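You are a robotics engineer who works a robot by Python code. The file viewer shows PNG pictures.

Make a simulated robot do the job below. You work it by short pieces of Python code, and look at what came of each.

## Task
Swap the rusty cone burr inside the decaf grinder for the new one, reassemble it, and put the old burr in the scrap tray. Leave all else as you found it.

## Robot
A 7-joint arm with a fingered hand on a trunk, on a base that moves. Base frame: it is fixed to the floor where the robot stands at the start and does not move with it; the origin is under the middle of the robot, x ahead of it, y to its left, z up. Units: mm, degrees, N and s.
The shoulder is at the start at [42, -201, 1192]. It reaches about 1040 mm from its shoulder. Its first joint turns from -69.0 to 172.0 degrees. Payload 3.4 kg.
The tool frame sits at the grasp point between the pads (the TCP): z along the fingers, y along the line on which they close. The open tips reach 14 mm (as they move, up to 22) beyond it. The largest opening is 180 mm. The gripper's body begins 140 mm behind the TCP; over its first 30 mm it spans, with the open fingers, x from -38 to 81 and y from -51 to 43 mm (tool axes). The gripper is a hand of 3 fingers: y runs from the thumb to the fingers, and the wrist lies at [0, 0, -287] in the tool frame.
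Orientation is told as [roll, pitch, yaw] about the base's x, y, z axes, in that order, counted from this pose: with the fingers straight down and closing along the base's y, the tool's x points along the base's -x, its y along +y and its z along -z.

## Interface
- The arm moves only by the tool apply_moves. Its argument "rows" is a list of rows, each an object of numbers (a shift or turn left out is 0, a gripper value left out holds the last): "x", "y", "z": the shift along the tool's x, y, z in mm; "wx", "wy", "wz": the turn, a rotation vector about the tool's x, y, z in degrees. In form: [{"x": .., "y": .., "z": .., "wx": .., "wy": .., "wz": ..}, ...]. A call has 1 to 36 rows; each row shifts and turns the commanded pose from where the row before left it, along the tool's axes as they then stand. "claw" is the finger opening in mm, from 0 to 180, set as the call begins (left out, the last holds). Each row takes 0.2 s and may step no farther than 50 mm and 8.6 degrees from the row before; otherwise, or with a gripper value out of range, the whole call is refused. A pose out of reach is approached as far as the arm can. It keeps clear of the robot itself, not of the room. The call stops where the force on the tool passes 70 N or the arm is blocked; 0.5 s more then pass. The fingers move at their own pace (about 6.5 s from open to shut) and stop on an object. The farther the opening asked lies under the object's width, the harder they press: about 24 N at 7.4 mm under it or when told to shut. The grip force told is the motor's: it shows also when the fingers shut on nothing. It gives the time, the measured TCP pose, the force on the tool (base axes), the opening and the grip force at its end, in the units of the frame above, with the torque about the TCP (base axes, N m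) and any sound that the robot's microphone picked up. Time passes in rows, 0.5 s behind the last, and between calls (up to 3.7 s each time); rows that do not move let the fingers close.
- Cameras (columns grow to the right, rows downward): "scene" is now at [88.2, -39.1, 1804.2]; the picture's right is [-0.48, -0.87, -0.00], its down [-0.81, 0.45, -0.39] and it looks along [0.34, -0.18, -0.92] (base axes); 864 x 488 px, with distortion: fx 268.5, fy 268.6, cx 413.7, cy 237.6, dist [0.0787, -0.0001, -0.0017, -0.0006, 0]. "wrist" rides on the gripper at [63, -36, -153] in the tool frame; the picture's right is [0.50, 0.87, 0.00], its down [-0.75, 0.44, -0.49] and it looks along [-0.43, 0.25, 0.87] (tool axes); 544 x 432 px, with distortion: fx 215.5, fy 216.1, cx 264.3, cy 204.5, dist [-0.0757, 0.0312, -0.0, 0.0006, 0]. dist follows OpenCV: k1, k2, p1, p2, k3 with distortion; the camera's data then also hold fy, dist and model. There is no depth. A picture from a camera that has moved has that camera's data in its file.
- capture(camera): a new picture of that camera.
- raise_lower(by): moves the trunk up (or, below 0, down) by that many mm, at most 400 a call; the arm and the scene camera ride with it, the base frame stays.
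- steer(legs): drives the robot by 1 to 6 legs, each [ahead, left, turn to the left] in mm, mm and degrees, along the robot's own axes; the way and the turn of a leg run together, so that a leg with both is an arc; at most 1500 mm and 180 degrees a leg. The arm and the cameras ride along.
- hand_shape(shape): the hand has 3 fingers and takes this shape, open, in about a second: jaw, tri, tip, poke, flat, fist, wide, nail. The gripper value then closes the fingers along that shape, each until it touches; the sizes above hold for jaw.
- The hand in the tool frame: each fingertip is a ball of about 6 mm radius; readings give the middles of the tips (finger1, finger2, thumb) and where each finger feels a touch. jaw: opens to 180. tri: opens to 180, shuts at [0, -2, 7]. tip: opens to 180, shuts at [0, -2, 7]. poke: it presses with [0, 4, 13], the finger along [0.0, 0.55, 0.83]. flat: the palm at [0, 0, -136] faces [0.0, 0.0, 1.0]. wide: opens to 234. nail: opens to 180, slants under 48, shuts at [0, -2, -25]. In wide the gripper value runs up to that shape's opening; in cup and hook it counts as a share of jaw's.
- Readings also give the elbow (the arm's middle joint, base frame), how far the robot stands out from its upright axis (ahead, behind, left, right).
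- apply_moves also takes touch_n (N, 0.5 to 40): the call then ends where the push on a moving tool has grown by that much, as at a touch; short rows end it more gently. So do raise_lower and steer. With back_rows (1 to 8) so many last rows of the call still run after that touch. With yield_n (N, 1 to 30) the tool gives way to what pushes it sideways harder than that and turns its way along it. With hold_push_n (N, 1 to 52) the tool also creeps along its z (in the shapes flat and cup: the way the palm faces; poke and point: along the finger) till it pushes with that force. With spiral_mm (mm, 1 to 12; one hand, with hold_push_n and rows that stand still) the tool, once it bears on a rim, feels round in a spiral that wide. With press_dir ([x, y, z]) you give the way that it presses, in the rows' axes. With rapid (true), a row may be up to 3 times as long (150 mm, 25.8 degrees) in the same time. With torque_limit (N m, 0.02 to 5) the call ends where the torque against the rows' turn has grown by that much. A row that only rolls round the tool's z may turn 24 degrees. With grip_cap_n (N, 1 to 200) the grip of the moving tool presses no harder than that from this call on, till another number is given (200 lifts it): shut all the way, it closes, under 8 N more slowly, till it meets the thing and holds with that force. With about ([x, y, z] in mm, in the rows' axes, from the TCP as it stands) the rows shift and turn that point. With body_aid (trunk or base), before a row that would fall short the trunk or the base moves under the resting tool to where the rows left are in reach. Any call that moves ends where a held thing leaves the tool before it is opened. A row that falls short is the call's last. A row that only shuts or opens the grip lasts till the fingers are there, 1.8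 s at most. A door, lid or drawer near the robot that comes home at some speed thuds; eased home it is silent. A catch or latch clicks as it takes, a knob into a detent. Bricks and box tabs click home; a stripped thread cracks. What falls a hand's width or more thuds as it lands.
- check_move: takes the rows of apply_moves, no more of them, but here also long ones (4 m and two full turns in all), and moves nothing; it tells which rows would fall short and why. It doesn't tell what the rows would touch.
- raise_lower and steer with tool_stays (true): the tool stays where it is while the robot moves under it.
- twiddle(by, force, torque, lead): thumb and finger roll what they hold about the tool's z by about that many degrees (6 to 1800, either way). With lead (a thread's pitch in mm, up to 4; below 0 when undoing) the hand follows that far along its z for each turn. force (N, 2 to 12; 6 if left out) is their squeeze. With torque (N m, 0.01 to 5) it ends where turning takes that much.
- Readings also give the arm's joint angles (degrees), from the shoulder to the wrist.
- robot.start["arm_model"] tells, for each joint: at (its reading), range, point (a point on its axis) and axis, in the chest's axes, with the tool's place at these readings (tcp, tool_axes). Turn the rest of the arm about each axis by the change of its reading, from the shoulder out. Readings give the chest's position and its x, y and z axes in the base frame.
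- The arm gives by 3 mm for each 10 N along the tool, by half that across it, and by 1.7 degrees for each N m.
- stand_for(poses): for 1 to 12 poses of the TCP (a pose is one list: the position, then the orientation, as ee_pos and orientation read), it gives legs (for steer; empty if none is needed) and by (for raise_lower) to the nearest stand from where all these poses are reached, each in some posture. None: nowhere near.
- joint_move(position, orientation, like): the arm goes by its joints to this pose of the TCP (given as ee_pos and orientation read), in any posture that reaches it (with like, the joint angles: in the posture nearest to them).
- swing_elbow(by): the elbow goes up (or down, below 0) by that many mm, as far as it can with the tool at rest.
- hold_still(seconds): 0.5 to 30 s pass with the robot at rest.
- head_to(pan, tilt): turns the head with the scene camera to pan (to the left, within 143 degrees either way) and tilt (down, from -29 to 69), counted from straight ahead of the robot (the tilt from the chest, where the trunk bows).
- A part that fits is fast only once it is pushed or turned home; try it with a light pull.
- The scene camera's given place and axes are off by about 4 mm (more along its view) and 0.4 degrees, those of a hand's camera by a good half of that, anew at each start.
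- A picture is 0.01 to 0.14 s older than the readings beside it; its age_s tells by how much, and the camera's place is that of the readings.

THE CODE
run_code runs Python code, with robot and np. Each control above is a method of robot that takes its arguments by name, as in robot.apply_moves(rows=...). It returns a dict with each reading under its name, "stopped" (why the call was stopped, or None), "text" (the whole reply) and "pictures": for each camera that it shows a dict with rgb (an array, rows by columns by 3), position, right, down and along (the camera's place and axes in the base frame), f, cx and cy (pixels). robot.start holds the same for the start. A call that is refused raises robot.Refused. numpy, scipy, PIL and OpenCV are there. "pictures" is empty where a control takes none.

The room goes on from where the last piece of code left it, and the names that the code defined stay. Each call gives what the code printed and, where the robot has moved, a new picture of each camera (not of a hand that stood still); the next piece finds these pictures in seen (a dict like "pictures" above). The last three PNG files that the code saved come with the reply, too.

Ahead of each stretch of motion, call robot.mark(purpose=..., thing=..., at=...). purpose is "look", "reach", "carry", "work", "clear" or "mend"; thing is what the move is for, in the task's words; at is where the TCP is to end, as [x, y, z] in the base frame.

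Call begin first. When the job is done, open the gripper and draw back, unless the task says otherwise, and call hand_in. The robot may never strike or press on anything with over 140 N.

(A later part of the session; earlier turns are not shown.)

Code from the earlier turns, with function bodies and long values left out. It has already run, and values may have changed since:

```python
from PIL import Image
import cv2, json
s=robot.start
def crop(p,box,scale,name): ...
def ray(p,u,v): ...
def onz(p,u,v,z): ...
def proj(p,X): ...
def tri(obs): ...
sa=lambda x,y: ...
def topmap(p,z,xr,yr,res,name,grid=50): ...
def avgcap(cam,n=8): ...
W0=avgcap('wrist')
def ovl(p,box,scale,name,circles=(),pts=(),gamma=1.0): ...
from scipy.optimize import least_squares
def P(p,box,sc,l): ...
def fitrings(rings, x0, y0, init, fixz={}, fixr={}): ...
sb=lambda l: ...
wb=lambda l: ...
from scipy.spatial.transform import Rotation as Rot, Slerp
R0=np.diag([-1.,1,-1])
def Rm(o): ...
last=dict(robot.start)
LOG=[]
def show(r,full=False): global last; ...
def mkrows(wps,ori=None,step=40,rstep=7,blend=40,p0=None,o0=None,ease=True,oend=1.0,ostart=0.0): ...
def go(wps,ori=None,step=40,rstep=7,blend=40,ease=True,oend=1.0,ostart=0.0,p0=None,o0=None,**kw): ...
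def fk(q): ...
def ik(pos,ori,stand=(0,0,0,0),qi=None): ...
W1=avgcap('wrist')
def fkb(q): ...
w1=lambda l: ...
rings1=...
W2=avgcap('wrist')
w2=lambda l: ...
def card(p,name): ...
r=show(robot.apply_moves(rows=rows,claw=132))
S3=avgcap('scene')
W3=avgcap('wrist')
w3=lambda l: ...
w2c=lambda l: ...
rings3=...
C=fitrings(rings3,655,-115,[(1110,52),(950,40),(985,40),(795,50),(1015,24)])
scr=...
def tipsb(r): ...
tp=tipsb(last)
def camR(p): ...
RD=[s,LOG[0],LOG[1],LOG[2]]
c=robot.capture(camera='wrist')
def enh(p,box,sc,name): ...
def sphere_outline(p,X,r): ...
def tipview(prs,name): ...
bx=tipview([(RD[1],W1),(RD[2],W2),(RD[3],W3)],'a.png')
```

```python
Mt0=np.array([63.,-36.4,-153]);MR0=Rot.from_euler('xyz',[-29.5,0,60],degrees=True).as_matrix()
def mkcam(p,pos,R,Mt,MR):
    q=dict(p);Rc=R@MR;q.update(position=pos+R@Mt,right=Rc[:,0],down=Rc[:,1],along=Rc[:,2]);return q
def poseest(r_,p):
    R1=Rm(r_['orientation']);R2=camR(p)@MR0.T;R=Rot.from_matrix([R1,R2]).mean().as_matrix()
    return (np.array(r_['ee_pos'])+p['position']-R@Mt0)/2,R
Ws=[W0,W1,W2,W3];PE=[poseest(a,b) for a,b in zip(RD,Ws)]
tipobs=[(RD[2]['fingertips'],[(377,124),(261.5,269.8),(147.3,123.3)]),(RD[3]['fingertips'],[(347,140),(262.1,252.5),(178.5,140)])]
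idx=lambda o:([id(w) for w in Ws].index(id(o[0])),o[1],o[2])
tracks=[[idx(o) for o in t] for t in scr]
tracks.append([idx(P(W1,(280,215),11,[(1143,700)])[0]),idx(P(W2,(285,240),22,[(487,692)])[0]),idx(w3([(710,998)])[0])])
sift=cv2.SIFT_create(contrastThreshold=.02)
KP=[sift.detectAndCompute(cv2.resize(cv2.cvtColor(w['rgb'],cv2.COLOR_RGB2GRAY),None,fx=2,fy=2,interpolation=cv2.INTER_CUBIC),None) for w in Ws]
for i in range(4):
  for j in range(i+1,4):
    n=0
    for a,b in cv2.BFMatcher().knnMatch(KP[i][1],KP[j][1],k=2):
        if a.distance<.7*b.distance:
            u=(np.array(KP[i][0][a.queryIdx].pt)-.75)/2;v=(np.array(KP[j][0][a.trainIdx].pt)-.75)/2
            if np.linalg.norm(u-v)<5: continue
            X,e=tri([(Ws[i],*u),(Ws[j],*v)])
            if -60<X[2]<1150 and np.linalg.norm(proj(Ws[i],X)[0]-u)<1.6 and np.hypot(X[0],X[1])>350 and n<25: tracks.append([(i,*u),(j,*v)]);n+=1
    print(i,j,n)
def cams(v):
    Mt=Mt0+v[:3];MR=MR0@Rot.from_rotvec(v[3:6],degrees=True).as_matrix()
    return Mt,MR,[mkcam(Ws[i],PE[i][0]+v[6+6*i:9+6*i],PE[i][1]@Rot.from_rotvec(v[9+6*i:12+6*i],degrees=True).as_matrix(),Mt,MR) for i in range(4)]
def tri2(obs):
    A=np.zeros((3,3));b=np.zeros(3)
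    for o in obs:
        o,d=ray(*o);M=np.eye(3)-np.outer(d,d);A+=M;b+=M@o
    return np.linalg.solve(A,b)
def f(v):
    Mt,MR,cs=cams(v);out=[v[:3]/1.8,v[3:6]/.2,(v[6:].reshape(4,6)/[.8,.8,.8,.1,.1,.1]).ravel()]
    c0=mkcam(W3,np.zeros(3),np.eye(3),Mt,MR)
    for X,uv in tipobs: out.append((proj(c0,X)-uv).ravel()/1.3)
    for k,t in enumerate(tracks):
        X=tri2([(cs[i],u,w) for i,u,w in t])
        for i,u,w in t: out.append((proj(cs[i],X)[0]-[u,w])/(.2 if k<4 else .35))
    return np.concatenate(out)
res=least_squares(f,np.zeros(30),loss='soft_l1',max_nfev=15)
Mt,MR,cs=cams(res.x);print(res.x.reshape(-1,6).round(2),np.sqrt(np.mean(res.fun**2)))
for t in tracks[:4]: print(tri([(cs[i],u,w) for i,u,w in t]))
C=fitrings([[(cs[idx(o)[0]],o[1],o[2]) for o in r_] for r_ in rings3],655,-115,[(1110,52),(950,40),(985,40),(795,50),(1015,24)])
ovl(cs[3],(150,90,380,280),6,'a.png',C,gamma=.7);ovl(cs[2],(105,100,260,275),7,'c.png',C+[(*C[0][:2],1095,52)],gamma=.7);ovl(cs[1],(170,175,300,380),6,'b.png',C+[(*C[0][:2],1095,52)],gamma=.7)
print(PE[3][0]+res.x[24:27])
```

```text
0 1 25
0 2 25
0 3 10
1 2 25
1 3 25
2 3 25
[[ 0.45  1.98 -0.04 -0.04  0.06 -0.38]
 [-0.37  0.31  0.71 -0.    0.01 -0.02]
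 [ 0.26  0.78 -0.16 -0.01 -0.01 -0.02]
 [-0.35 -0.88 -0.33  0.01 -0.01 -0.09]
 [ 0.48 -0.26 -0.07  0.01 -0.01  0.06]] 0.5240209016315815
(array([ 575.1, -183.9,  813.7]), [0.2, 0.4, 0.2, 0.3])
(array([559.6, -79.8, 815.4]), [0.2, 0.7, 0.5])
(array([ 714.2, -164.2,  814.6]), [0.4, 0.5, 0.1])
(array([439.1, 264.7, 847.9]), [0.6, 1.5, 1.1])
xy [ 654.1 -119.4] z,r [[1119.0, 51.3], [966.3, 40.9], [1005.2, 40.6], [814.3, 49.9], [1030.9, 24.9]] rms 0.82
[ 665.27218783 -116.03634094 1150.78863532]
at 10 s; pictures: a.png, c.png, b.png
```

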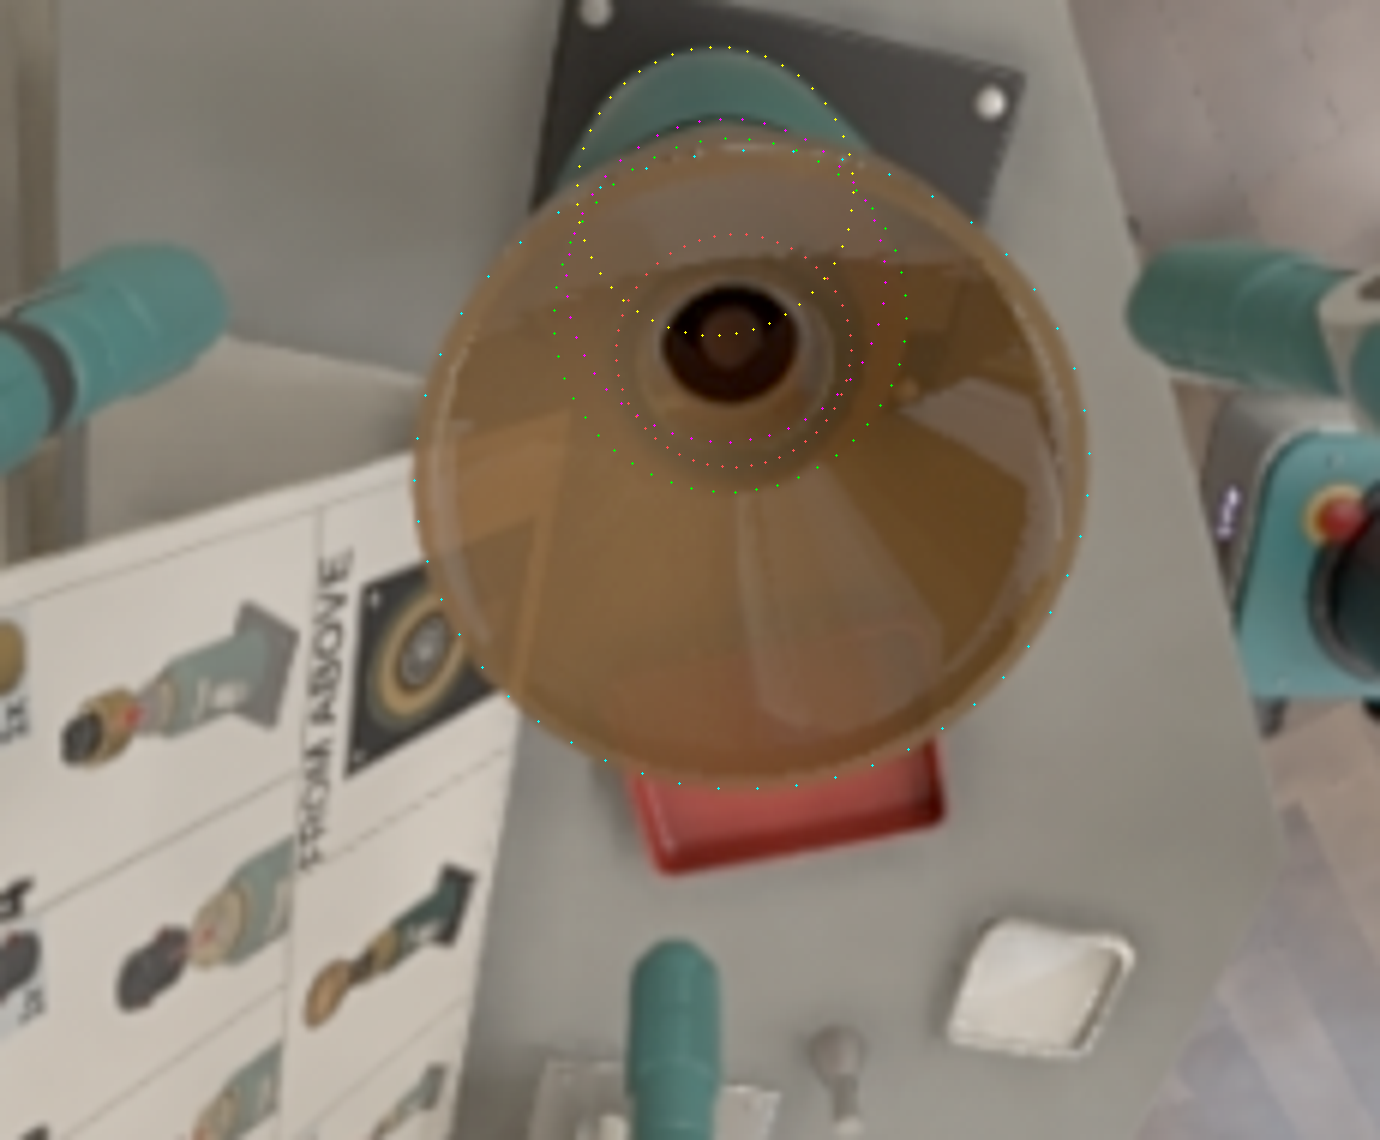

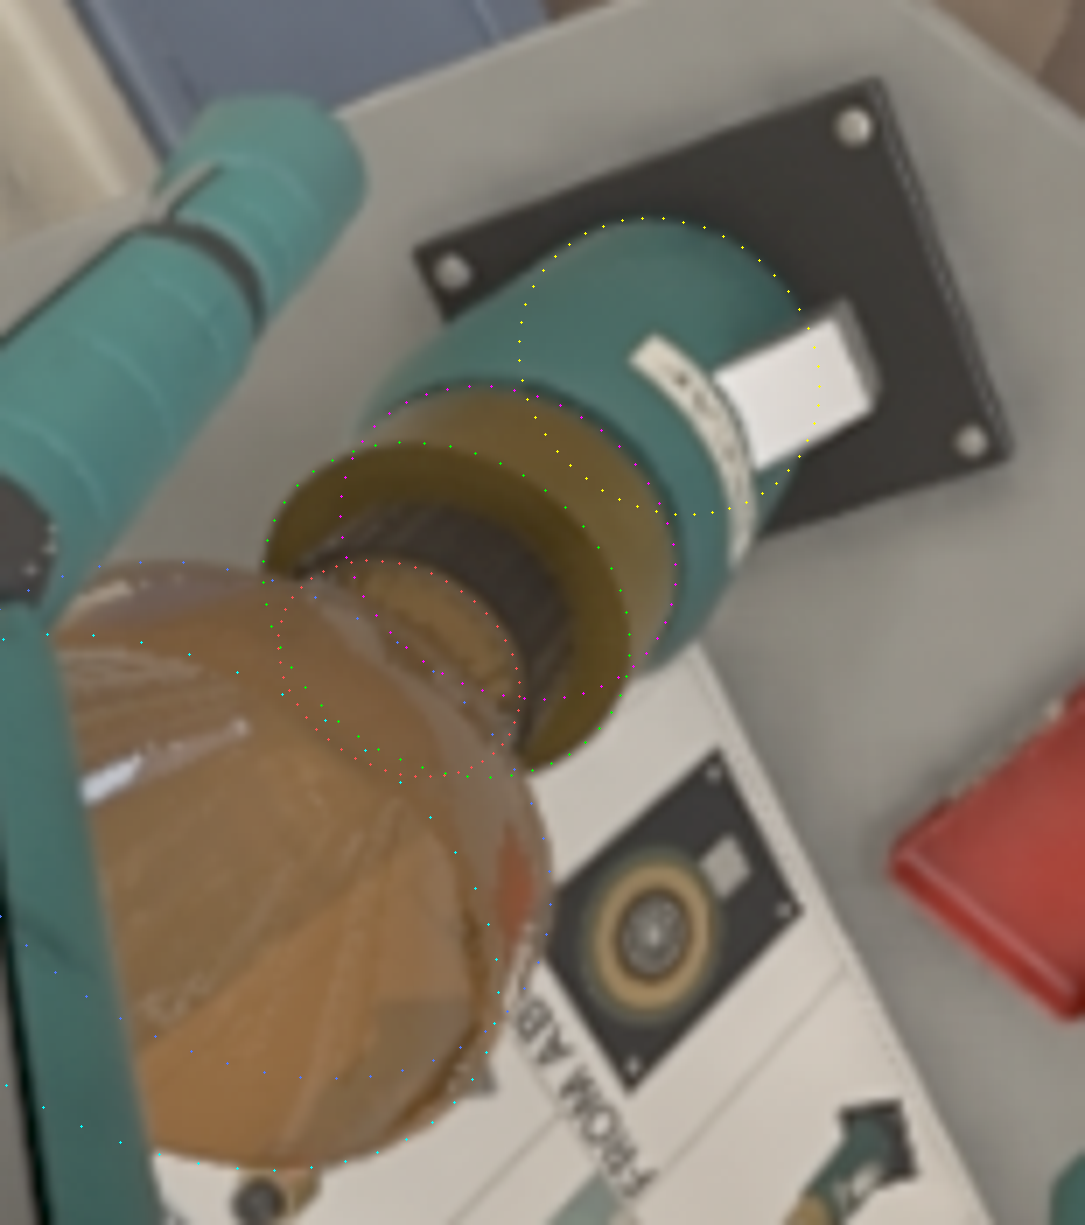

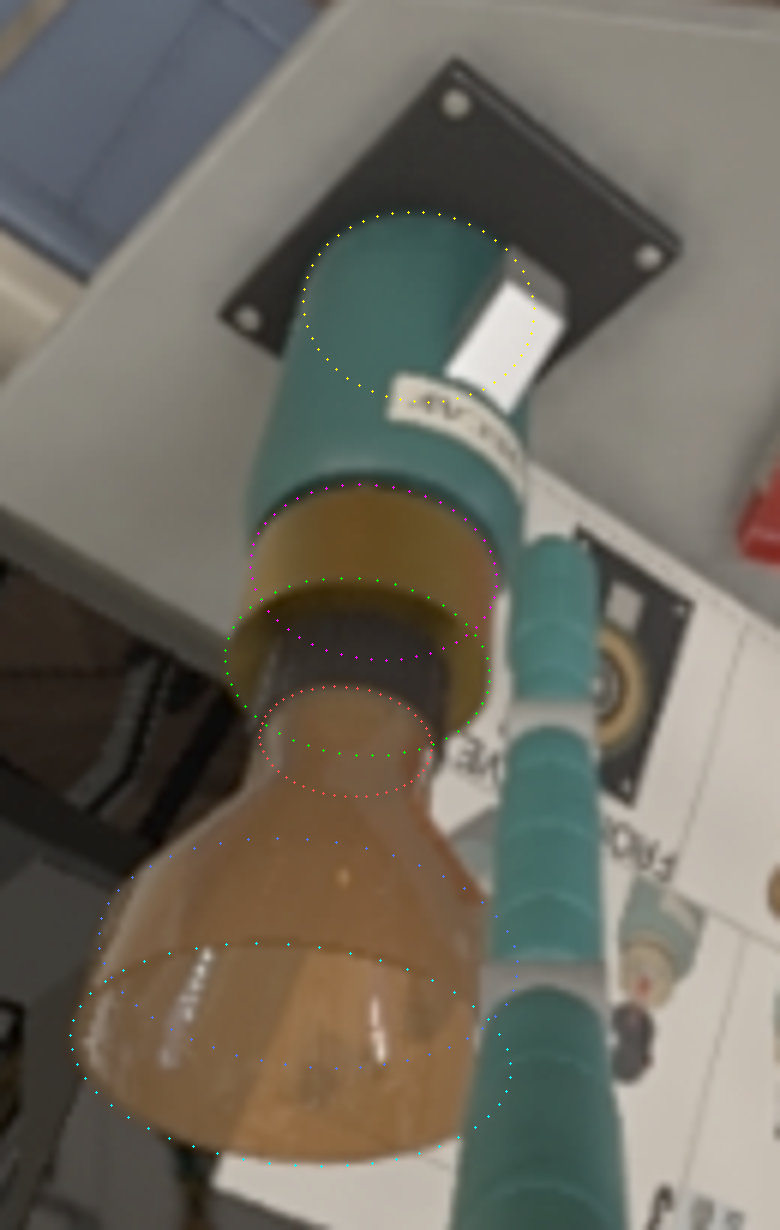

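```python
CMD=[np.array([665.3,-115.7,1150.8]),[0,0.1,79.8]]
def eul(R): return Rot.from_matrix(R@R0).as_euler('xyz',degrees=True)
def look(n=6):
    p=avgcap('wrist',n);pos,R=poseest(last,p)
    c=mkcam(p,pos,R,Mt,MR);c['pose']=(pos,R);c['rd']=LOG[-1];c['tool']=mkcam(p,np.zeros(3),R0,Mt,MR);return c
def est():
    pos,R=poseest(last,robot.capture(camera='wrist')['pictures']['wrist']);return pos,eul(R)
def mv(wps,ori=None,sync=False,**kw):
    o=CMD[1] if ori is None else ori
    r=go(wps,o,p0=CMD[0],o0=CMD[1],**kw)
    CMD[0]=np.array(wps[-1],float);CMD[1]=list(o)
    pos,e=est();print('est',pos.round(1),e.round(2),'est-cmd',(pos-CMD[0]).round(1),'stopped',r['stopped'])
    if r['stopped'] or sync: CMD[0]=pos
    return r
def grip(claw,n=2,**kw): return show(robot.apply_moves(rows=[{}]*n,claw=claw,**kw))
G=np.array([654.1,-119.4])
robot.mark(purpose='reach',thing='hopper of the decaf grinder',at=[*G,1112])
mv([[*G,1135],[*G,1112]],[0,0,80],step=12,claw=116)
grip(90,2,grip_cap_n=12)
H0=look()
ovl(H0,(150,80,380,290),6,'a.png',C,gamma=.7)
```

```text
time_s: 11.4
ee_pos: [654.9, -118.1, 1112.1]
orientation: [-0.5, -0.2, 80.2]
wrist_force: [-0.3, -0.2, -0.4]
moment: [0.0, 0.04, 0.03]
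gripper_width: 115.9
gripper_force: 0.0
fingertips: [[55.2, 32.1, 7.6], [-55.8, 32.0, 8.5], [-0.6, -64.4, 7.5]]
joint angles: [132.0, 52.4, -117.4, 77.0, -69.8, 98.1, 50.7]
elbow: [407.6, -369.9, 1339.2]
joints allow a turn about the tool's z of: [120.0, -220.0]
--
est [ 655.  -119.  1111.9] [-0.48 -0.22 80.18] est-cmd [ 0.9  0.4 -0.1] stopped None
time_s: 12.7
ee_pos: [654.6, -117.7, 1111.8]
orientation: [-0.3, -0.2, 80.1]
wrist_force: [-0.2, 0.6, -0.2]
mean force: [-0.18, -0.1, -0.15]
moment: [0.03, 0.03, 0.02]
gripper_width: 95.2
gripper_force: 11.6
fingertips: [[48.1, 28.0, 7.2], [-48.4, 28.0, 6.7], [-0.3, -53.1, 6.8]]
touch: [[45.3, 25.9, 6.9], [-44.8, 27.4, 6.6], [-1.4, -50.1, 6.8]]
joint angles: [131.9, 52.3, -117.4, 77.0, -69.7, 98.2, 50.8]
elbow: [408.2, -373.5, 1340.6]
joints allow a turn about the tool's z of: [120.0, -220.0]
--
at 13 s; pictures: scene, wrist, a.png
```

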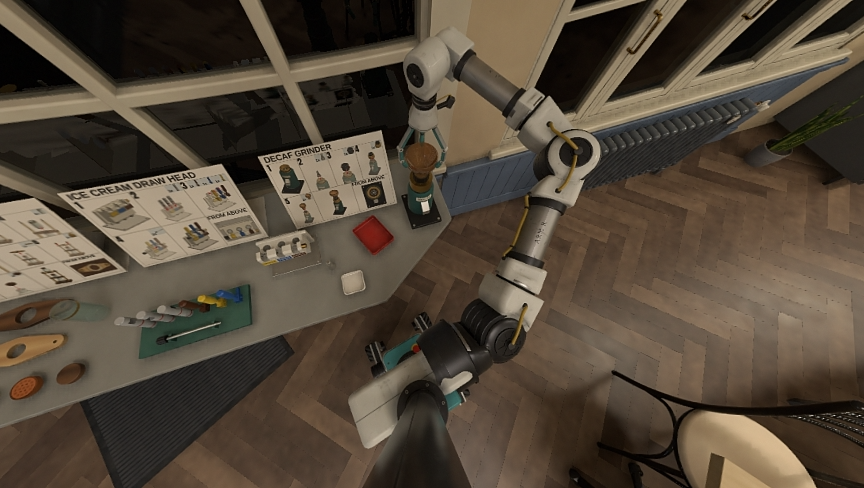

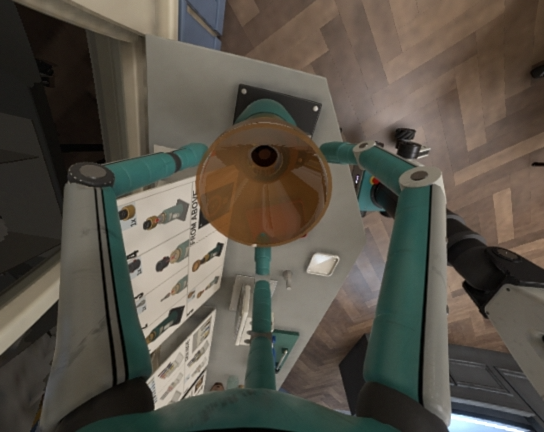

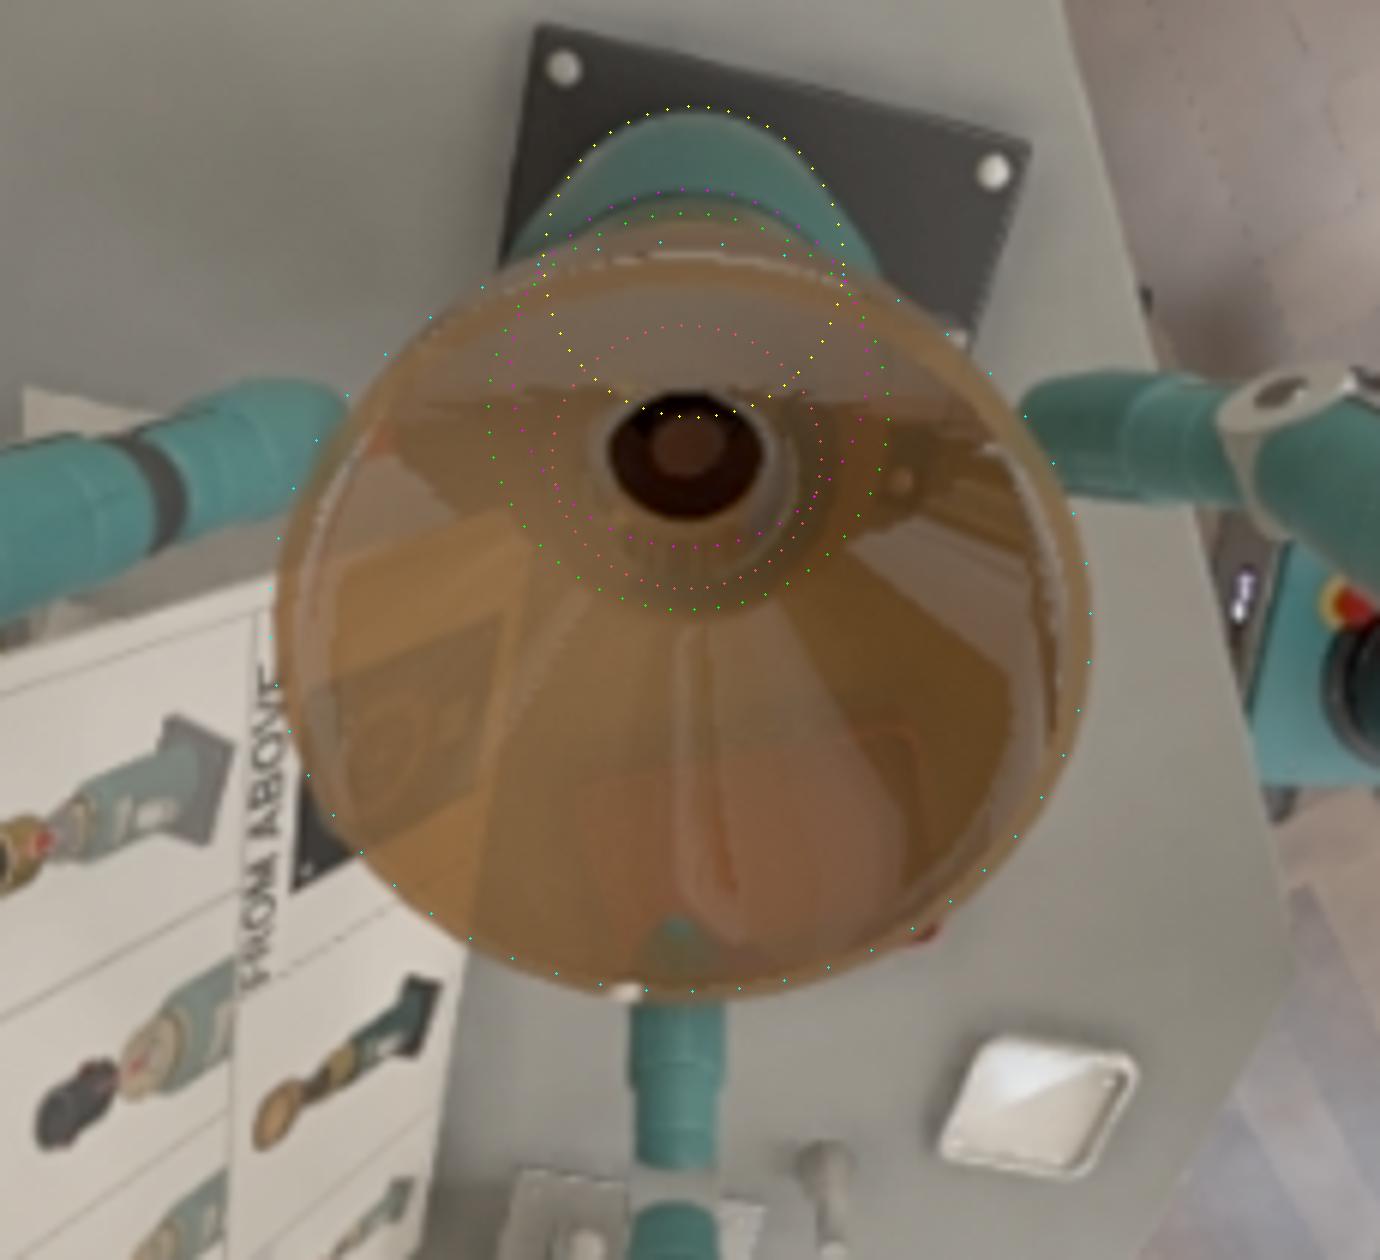

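```python
CMD[1]=[-0.33,-0.18,80.1];CMD[0]=np.array([654.7,-118.7,1112])
robot.mark(purpose='carry',thing='hopper',at=[370,80,910])
mv([[654.7,-118.7,1157]],step=6,touch_n=8)
H1=look();S4=avgcap('scene')
ovl(H1,(150,80,380,290),5,'a.png',C,gamma=.7)
ovl(S4,(385,90,475,235),8,'b.png',gamma=.7)
```

```text
time_s: 15.4
ee_pos: [655.0, -118.2, 1157.4]
orientation: [-0.3, -0.2, 80.1]
wrist_force: [0.4, 0.4, -1.6]
moment: [0.03, -0.02, 0.01]
gripper_width: 95.2
gripper_force: 11.5
fingertips: [[47.9, 29.4, 7.7], [-48.4, 28.0, 6.7], [-0.3, -53.1, 6.8]]
touch: [[45.4, 25.7, 6.7], [-45.7, 27.5, 6.6], [-0.5, -50.2, 6.9]]
joint angles: [134.2, 50.3, -115.7, 72.8, -68.7, 103.0, 49.4]
elbow: [404.0, -360.7, 1355.2]
joints allow a turn about the tool's z of: [130.0, -220.0]
--
est [ 654.7 -118.9 1157.4] [-0.28 -0.21 80.08] est-cmd [ 0.  -0.2  0.4] stopped None
at 15 s; pictures: scene, wrist, a.png, b.png
```

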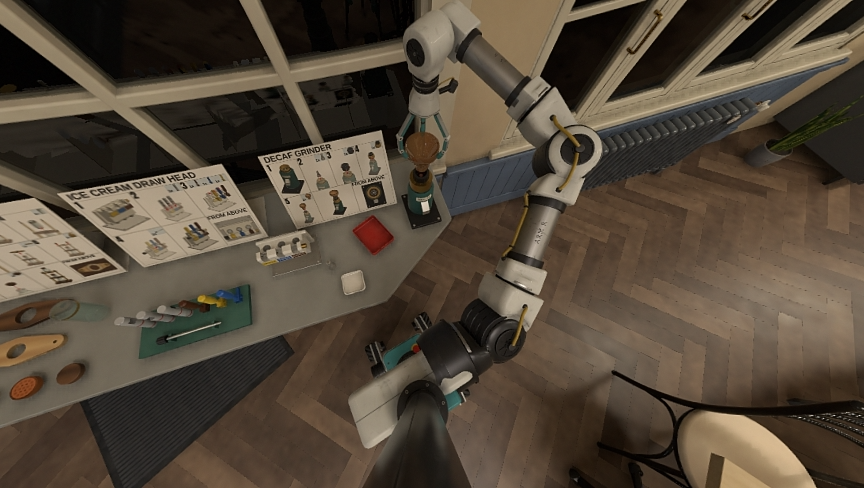

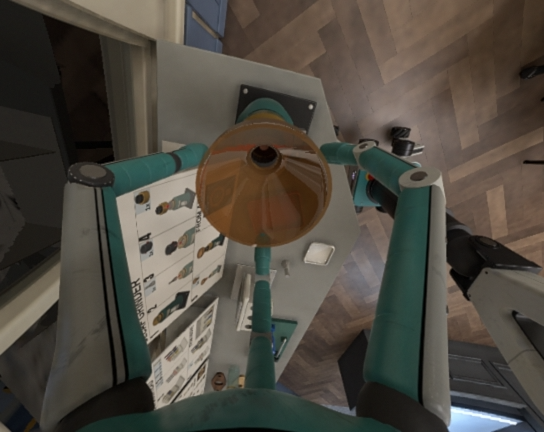

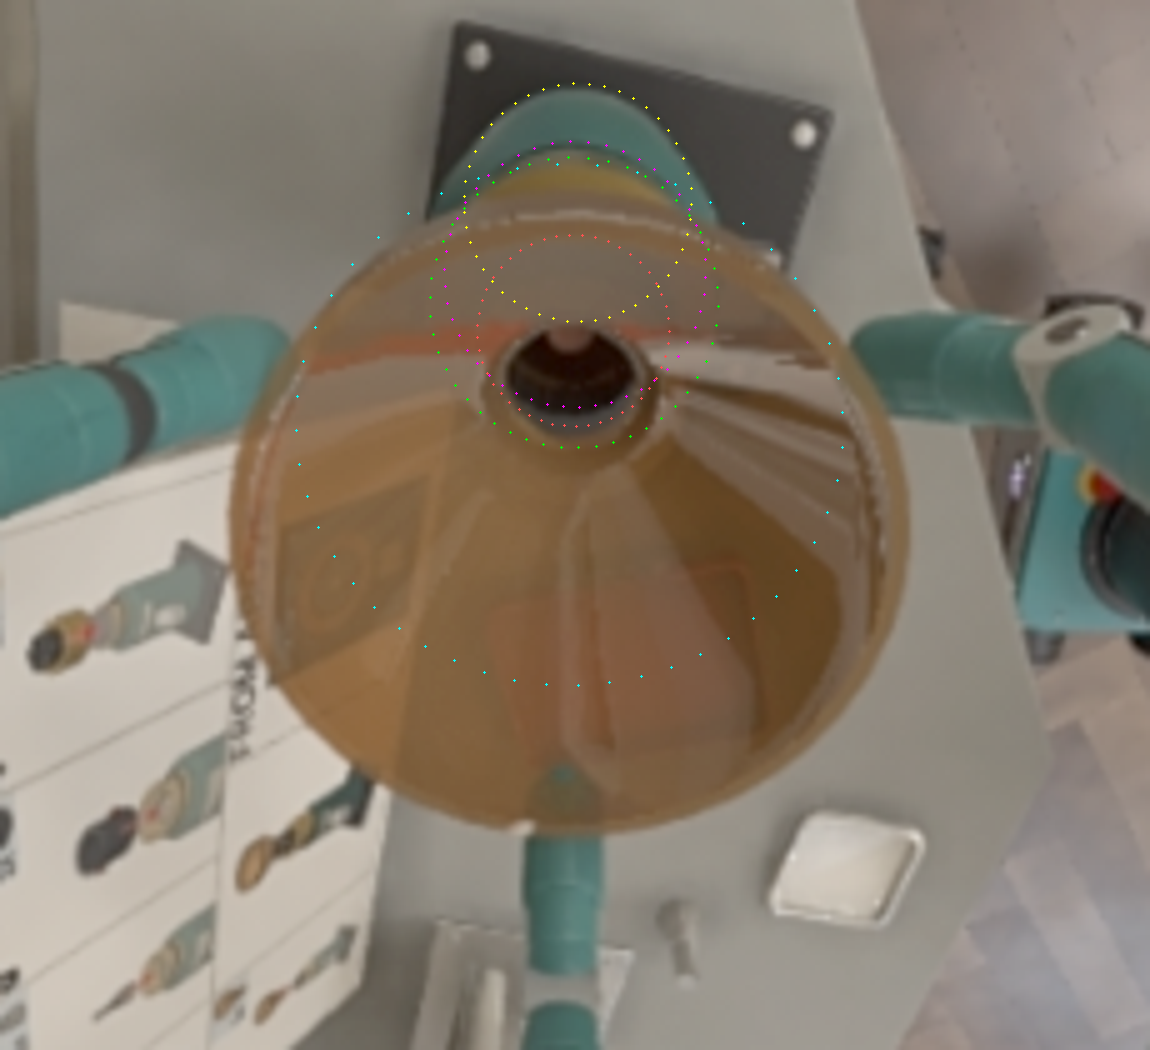

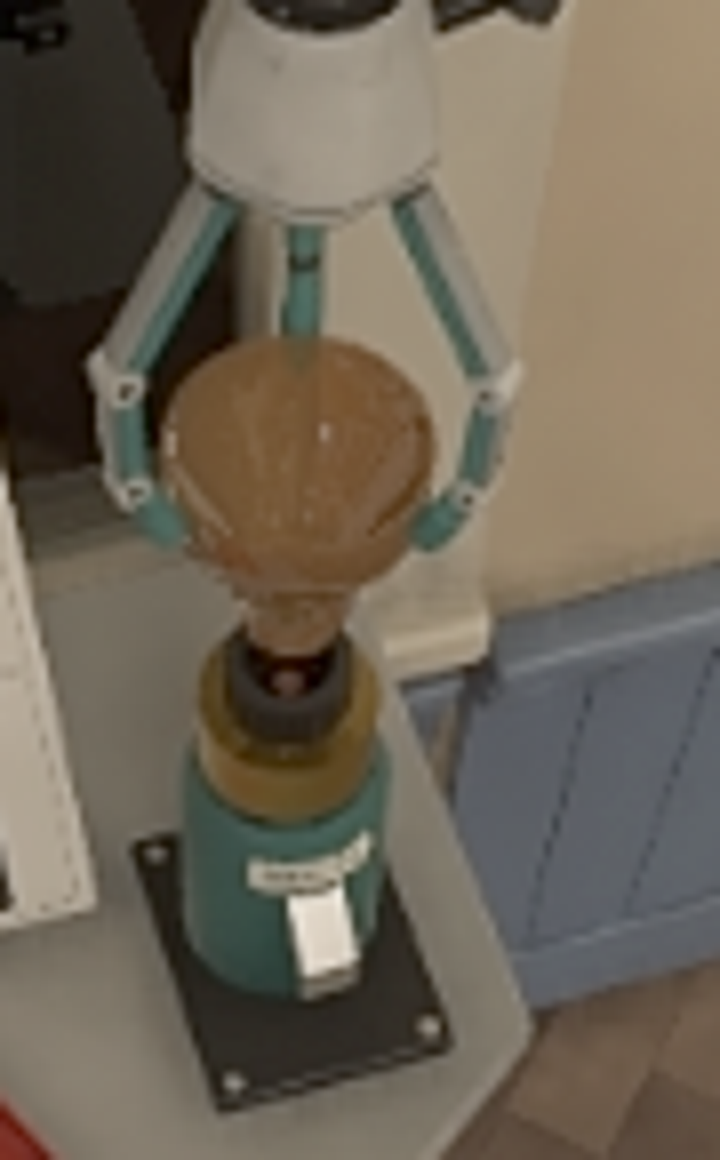

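```python
c1=lambda l:P(cs[1],(100,180),3.2,l);c2=lambda l:P(cs[2],(0,100),2.7,l);c3=lambda l:P(cs[3],(130,50),4.4,l)
print('counter corner',tri([(cs[1],232,169.5),(cs[2],222,89.5),c3([(855,128)])[0]]))
print('corner2',tri([c2([(966,266)])[0],c3([(1028,812)])[0],c1([(966,40)])[0]]))
topmap(cs[2],802,(230,760),(-260,420),0.55,'a.png')
```

```text
counter corner (array([ 574.1, -239.4,  785. ]), [1.8, 1.9, 1.0])
corner2 (array([276.9,  77.9, 790.1]), [1.7, 3.8, 2.2])
at 15 s; pictures: a.png
```

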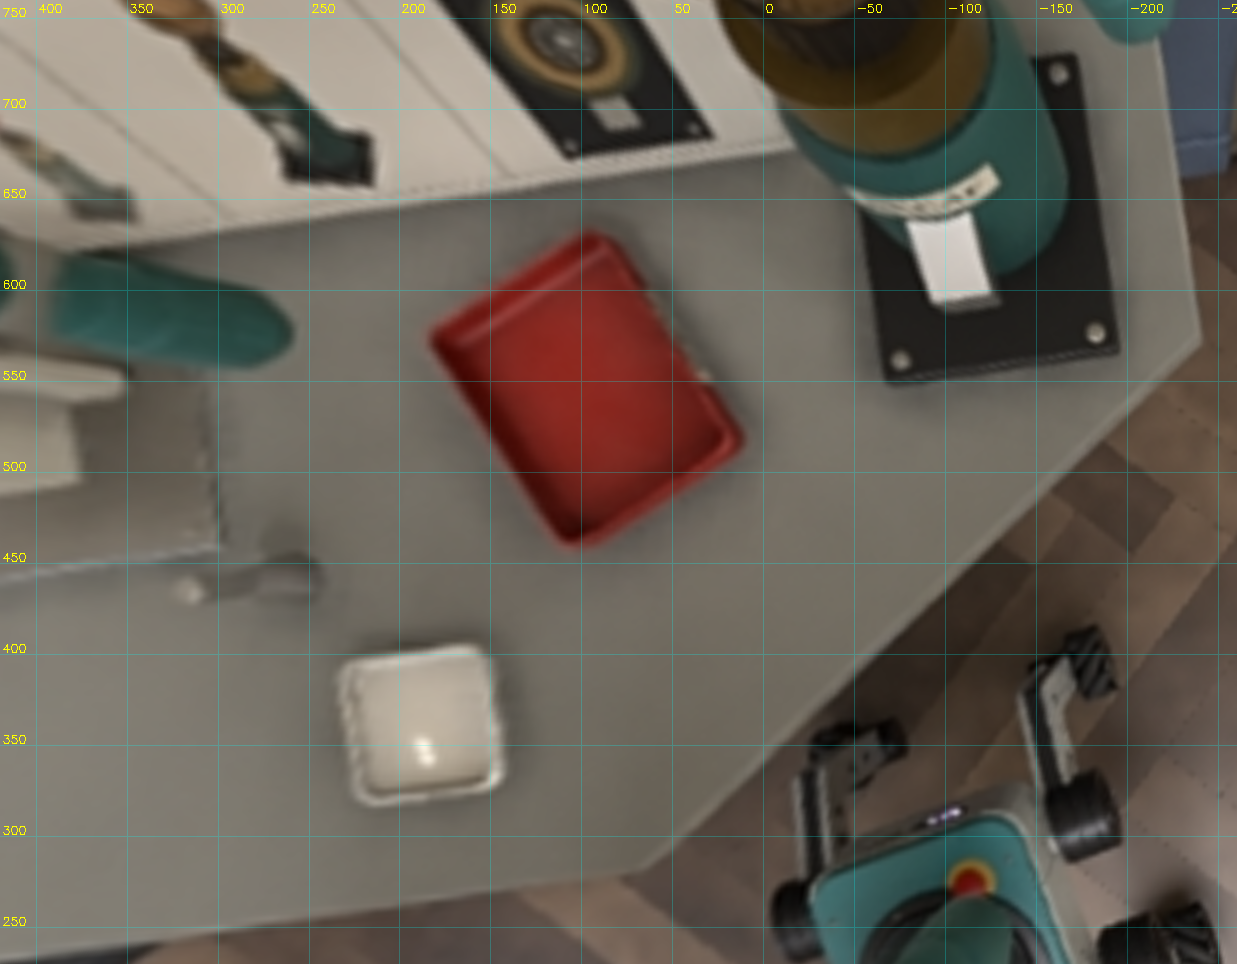

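```python
PH=np.array([368.,75])
wp=[[560,-55,1157],[*PH,1030],[*PH,930]]
t=robot.check_move(rows=mkrows(wp+[[*PH,880]],CMD[1],p0=CMD[0],o0=CMD[1],blend=80))['text'];print(t)
if t.startswith('every'):
    mv(wp,step=30,blend=80)
    H2=look()
    mv([[*PH,880]],step=3,touch_n=2,ease=False)
    H3=look();S5=avgcap('scene')
    ovl(H3,(130,30,400,290),4.5,'a.png',gamma=.7)
    ovl(S5,(310,190,450,330),8,'b.png',gamma=.7)
```

```text
every row is in reach
fingertips at the last pose, as now bent (base frame): [[331.0, 33.0, 873.0], [349.0, 127.0, 874.0], [420.0, 66.0, 874.0]]
time_s: 19.5
ee_pos: [368.3, 74.7, 930.9]
orientation: [-0.3, -0.2, 80.1]
wrist_force: [0.3, 0.7, -1.3]
moment: [0.02, 0.0, 0.01]
gripper_width: 95.1
gripper_force: 11.8
fingertips: [[47.5, 28.6, 7.5], [-47.6, 29.2, 7.4], [-0.3, -53.1, 6.8]]
touch: [[45.0, 26.0, 7.5], [-44.3, 26.2, 7.3], [-0.5, -50.1, 7.3]]
joint angles: [124.7, 32.5, -119.7, 122.4, -74.1, 67.2, 110.1]
elbow: [453.8, -241.9, 1353.3]
joints allow a turn about the tool's z of: [70.0, -280.0]
--
est [368.1  73.8 930.9] [-0.24 -0.17 80.07] est-cmd [ 0.1 -1.2  0.9] stopped None
time_s: 22.7
ee_pos: [368.8, 74.5, 897.9]
orientation: [-0.3, -0.2, 80.1]
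wrist_force: [-0.5, 0.6, 0.4]
moment: [-0.02, -0.02, -0.02]
gripper_width: 95.0
gripper_force: 11.9
fingertips: [[48.3, 28.8, 7.0], [-47.6, 29.2, 7.4], [-0.3, -53.1, 6.8]]
touch: [[44.9, 25.8, 6.9], [-45.1, 26.4, 6.5], [-1.1, -50.2, 6.8]]
joint angles: [121.3, 31.4, -121.5, 122.2, -78.4, 64.7, 112.0]
elbow: [462.0, -232.3, 1332.6]
joints allow a turn about the tool's z of: [70.0, -280.0]
stopped in row 14: the force on the tool changed by as much as was asked; the commanded pose now lies on the row's line, as far along as the tool got
--
est [368.6  74.  896.7] [-0.28 -0.16 80.09] est-cmd [ 0.6 -1.  16.7] stopped stopped in row 14: the force on the tool changed by as much as was asked; the commanded pose now lies on the row's line, as far along as the tool got
at 23 s; pictures: scene, wrist, a.png, b.png
```

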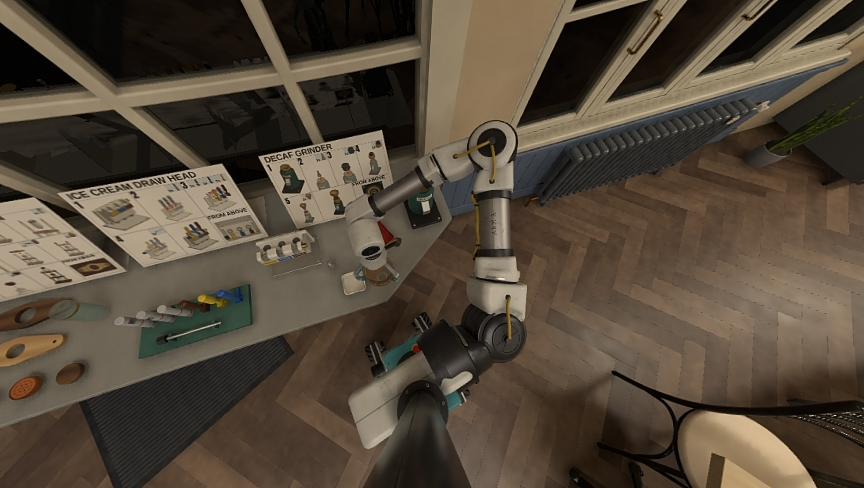

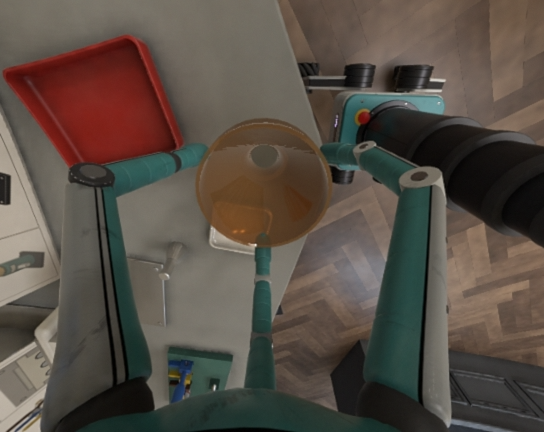

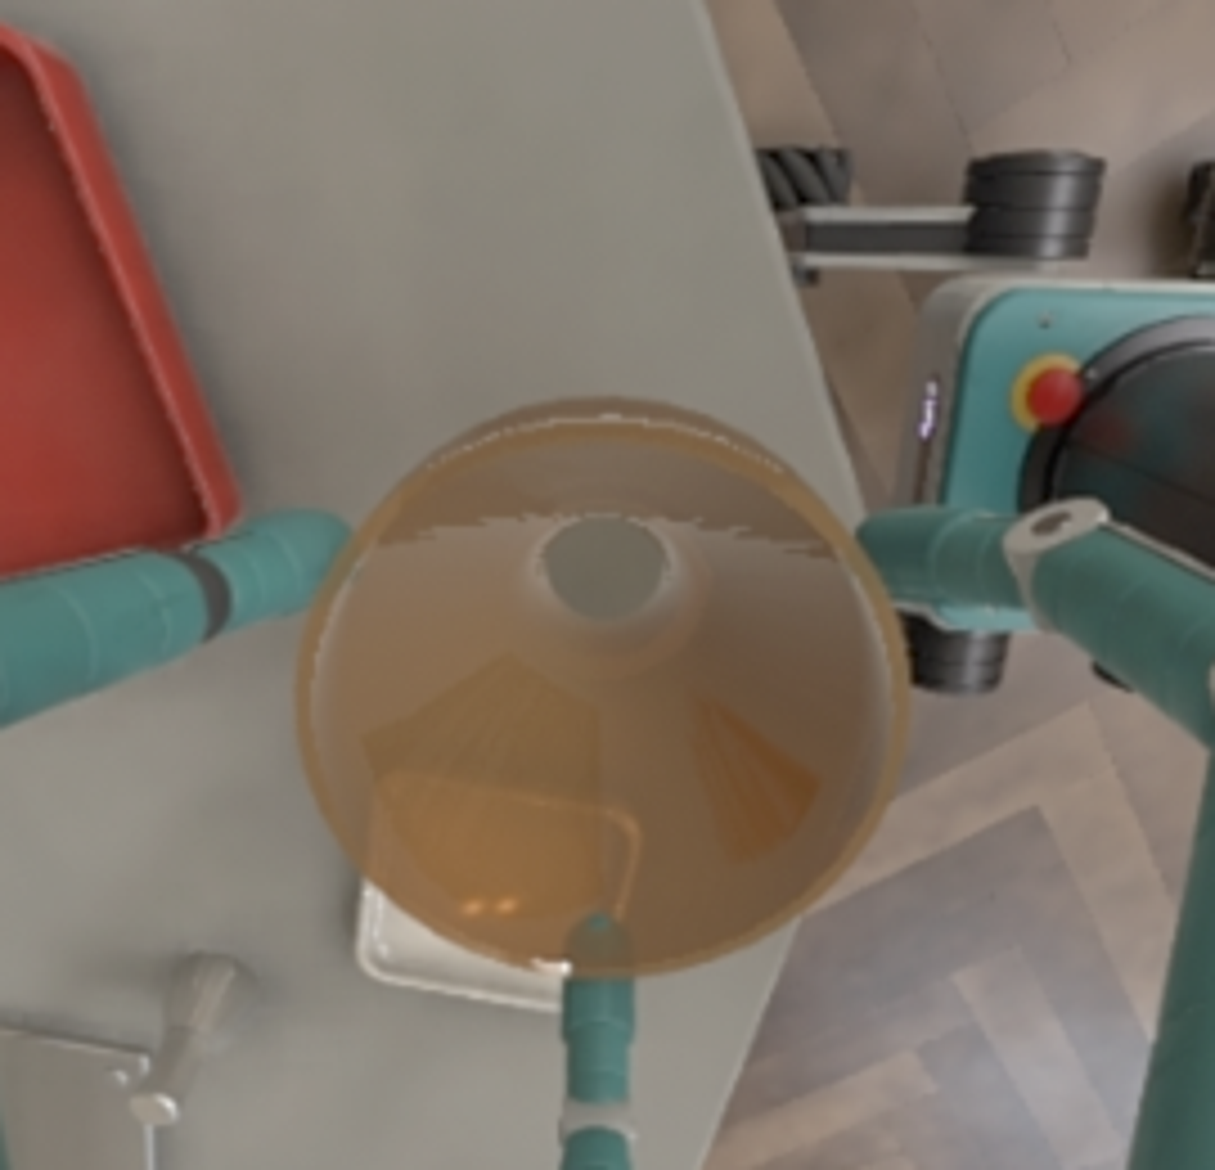

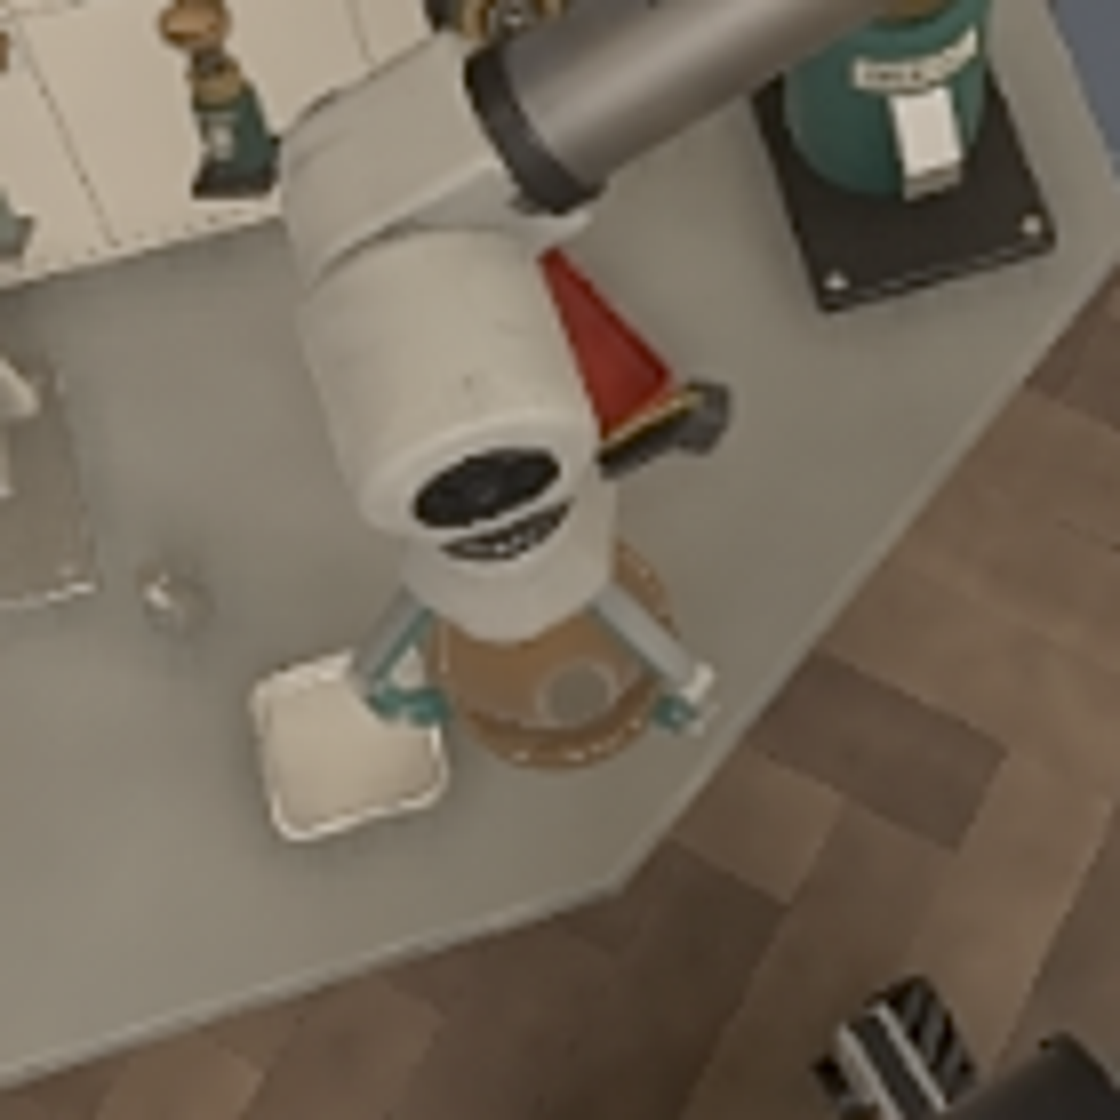

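```python
CMD[0]=np.array([368.4,74.2,897]);HP=(CMD[0].copy(),list(CMD[1]))
robot.mark(purpose='clear',thing='hopper',at=[368,74,945])
grip(118,2)
H4=look()
mv([[368.4,74.2,945]],step=20)
H5=look()
robot.mark(purpose='reach',thing='collar of the grinder',at=[654,-118.7,1025])
G=np.array([653.8,-118.6])
mv([[385,62,1068],[*G,1068]],[0,0,80],step=36,blend=90,claw=110)
K0=look();S6=avgcap('scene')
ovl(H5,(130,30,400,290),3.5,'b.png',gamma=.7)
ovl(K0,(200,80,340,220),9,'a.png',C[1:],gamma=.6)
```

```text
time_s: 24.8
ee_pos: [368.9, 73.8, 896.4]
orientation: [-0.3, -0.2, 80.1]
wrist_force: [0.8, 0.2, 0.1]
mean force: [0.33, -0.25, 0.31]
moment: [0.0, 0.0, -0.02]
gripper_width: 116.3
gripper_force: 0.0
fingertips: [[56.8, 32.9, 7.0], [-55.8, 32.6, 7.1], [0.3, -64.8, 7.3]]
joint angles: [121.4, 31.5, -121.5, 122.4, -78.5, 64.7, 112.1]
elbow: [461.9, -234.5, 1335.7]
joints allow a turn about the tool's z of: [70.0, -280.0]
--
time_s: 26.3
ee_pos: [368.4, 73.9, 945.9]
orientation: [-0.3, -0.2, 80.1]
wrist_force: [0.2, 0.8, -0.5]
moment: [0.0, 0.0, -0.02]
gripper_width: 116.3
gripper_force: 0.0
fingertips: [[56.8, 32.9, 7.0], [-55.8, 32.6, 7.1], [0.3, -64.8, 7.3]]
joint angles: [125.3, 33.5, -117.9, 122.2, -72.8, 69.2, 109.4]
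elbow: [450.1, -250.5, 1356.2]
joints allow a turn about the tool's z of: [80.0, -280.0]
--
est [368.2  73.7 945.3] [-0.3  -0.22 80.07] est-cmd [-0.2 -0.5  0.3] stopped None
time_s: 29.7
ee_pos: [653.9, -119.8, 1068.3]
orientation: [0.1, 0.1, 80.1]
wrist_force: [0.6, 0.0, -0.7]
moment: [-0.01, 0.0, -0.01]
gripper_width: 110.4
gripper_force: 0.0
fingertips: [[52.7, 31.3, 7.3], [-53.4, 29.6, 7.3], [0.2, -61.0, 7.1]]
joint angles: [129.5, 54.0, -118.9, 80.4, -70.8, 94.1, 52.0]
elbow: [409.9, -377.2, 1326.1]
joints allow a turn about the tool's z of: [120.0, -220.0]
--
est [ 653.2 -119.8 1066.8] [ 0.09  0.09 80.05] est-cmd [-0.6 -1.2 -1.2] stopped None
at 30 s; pictures: scene, wrist, b.png, a.png
```

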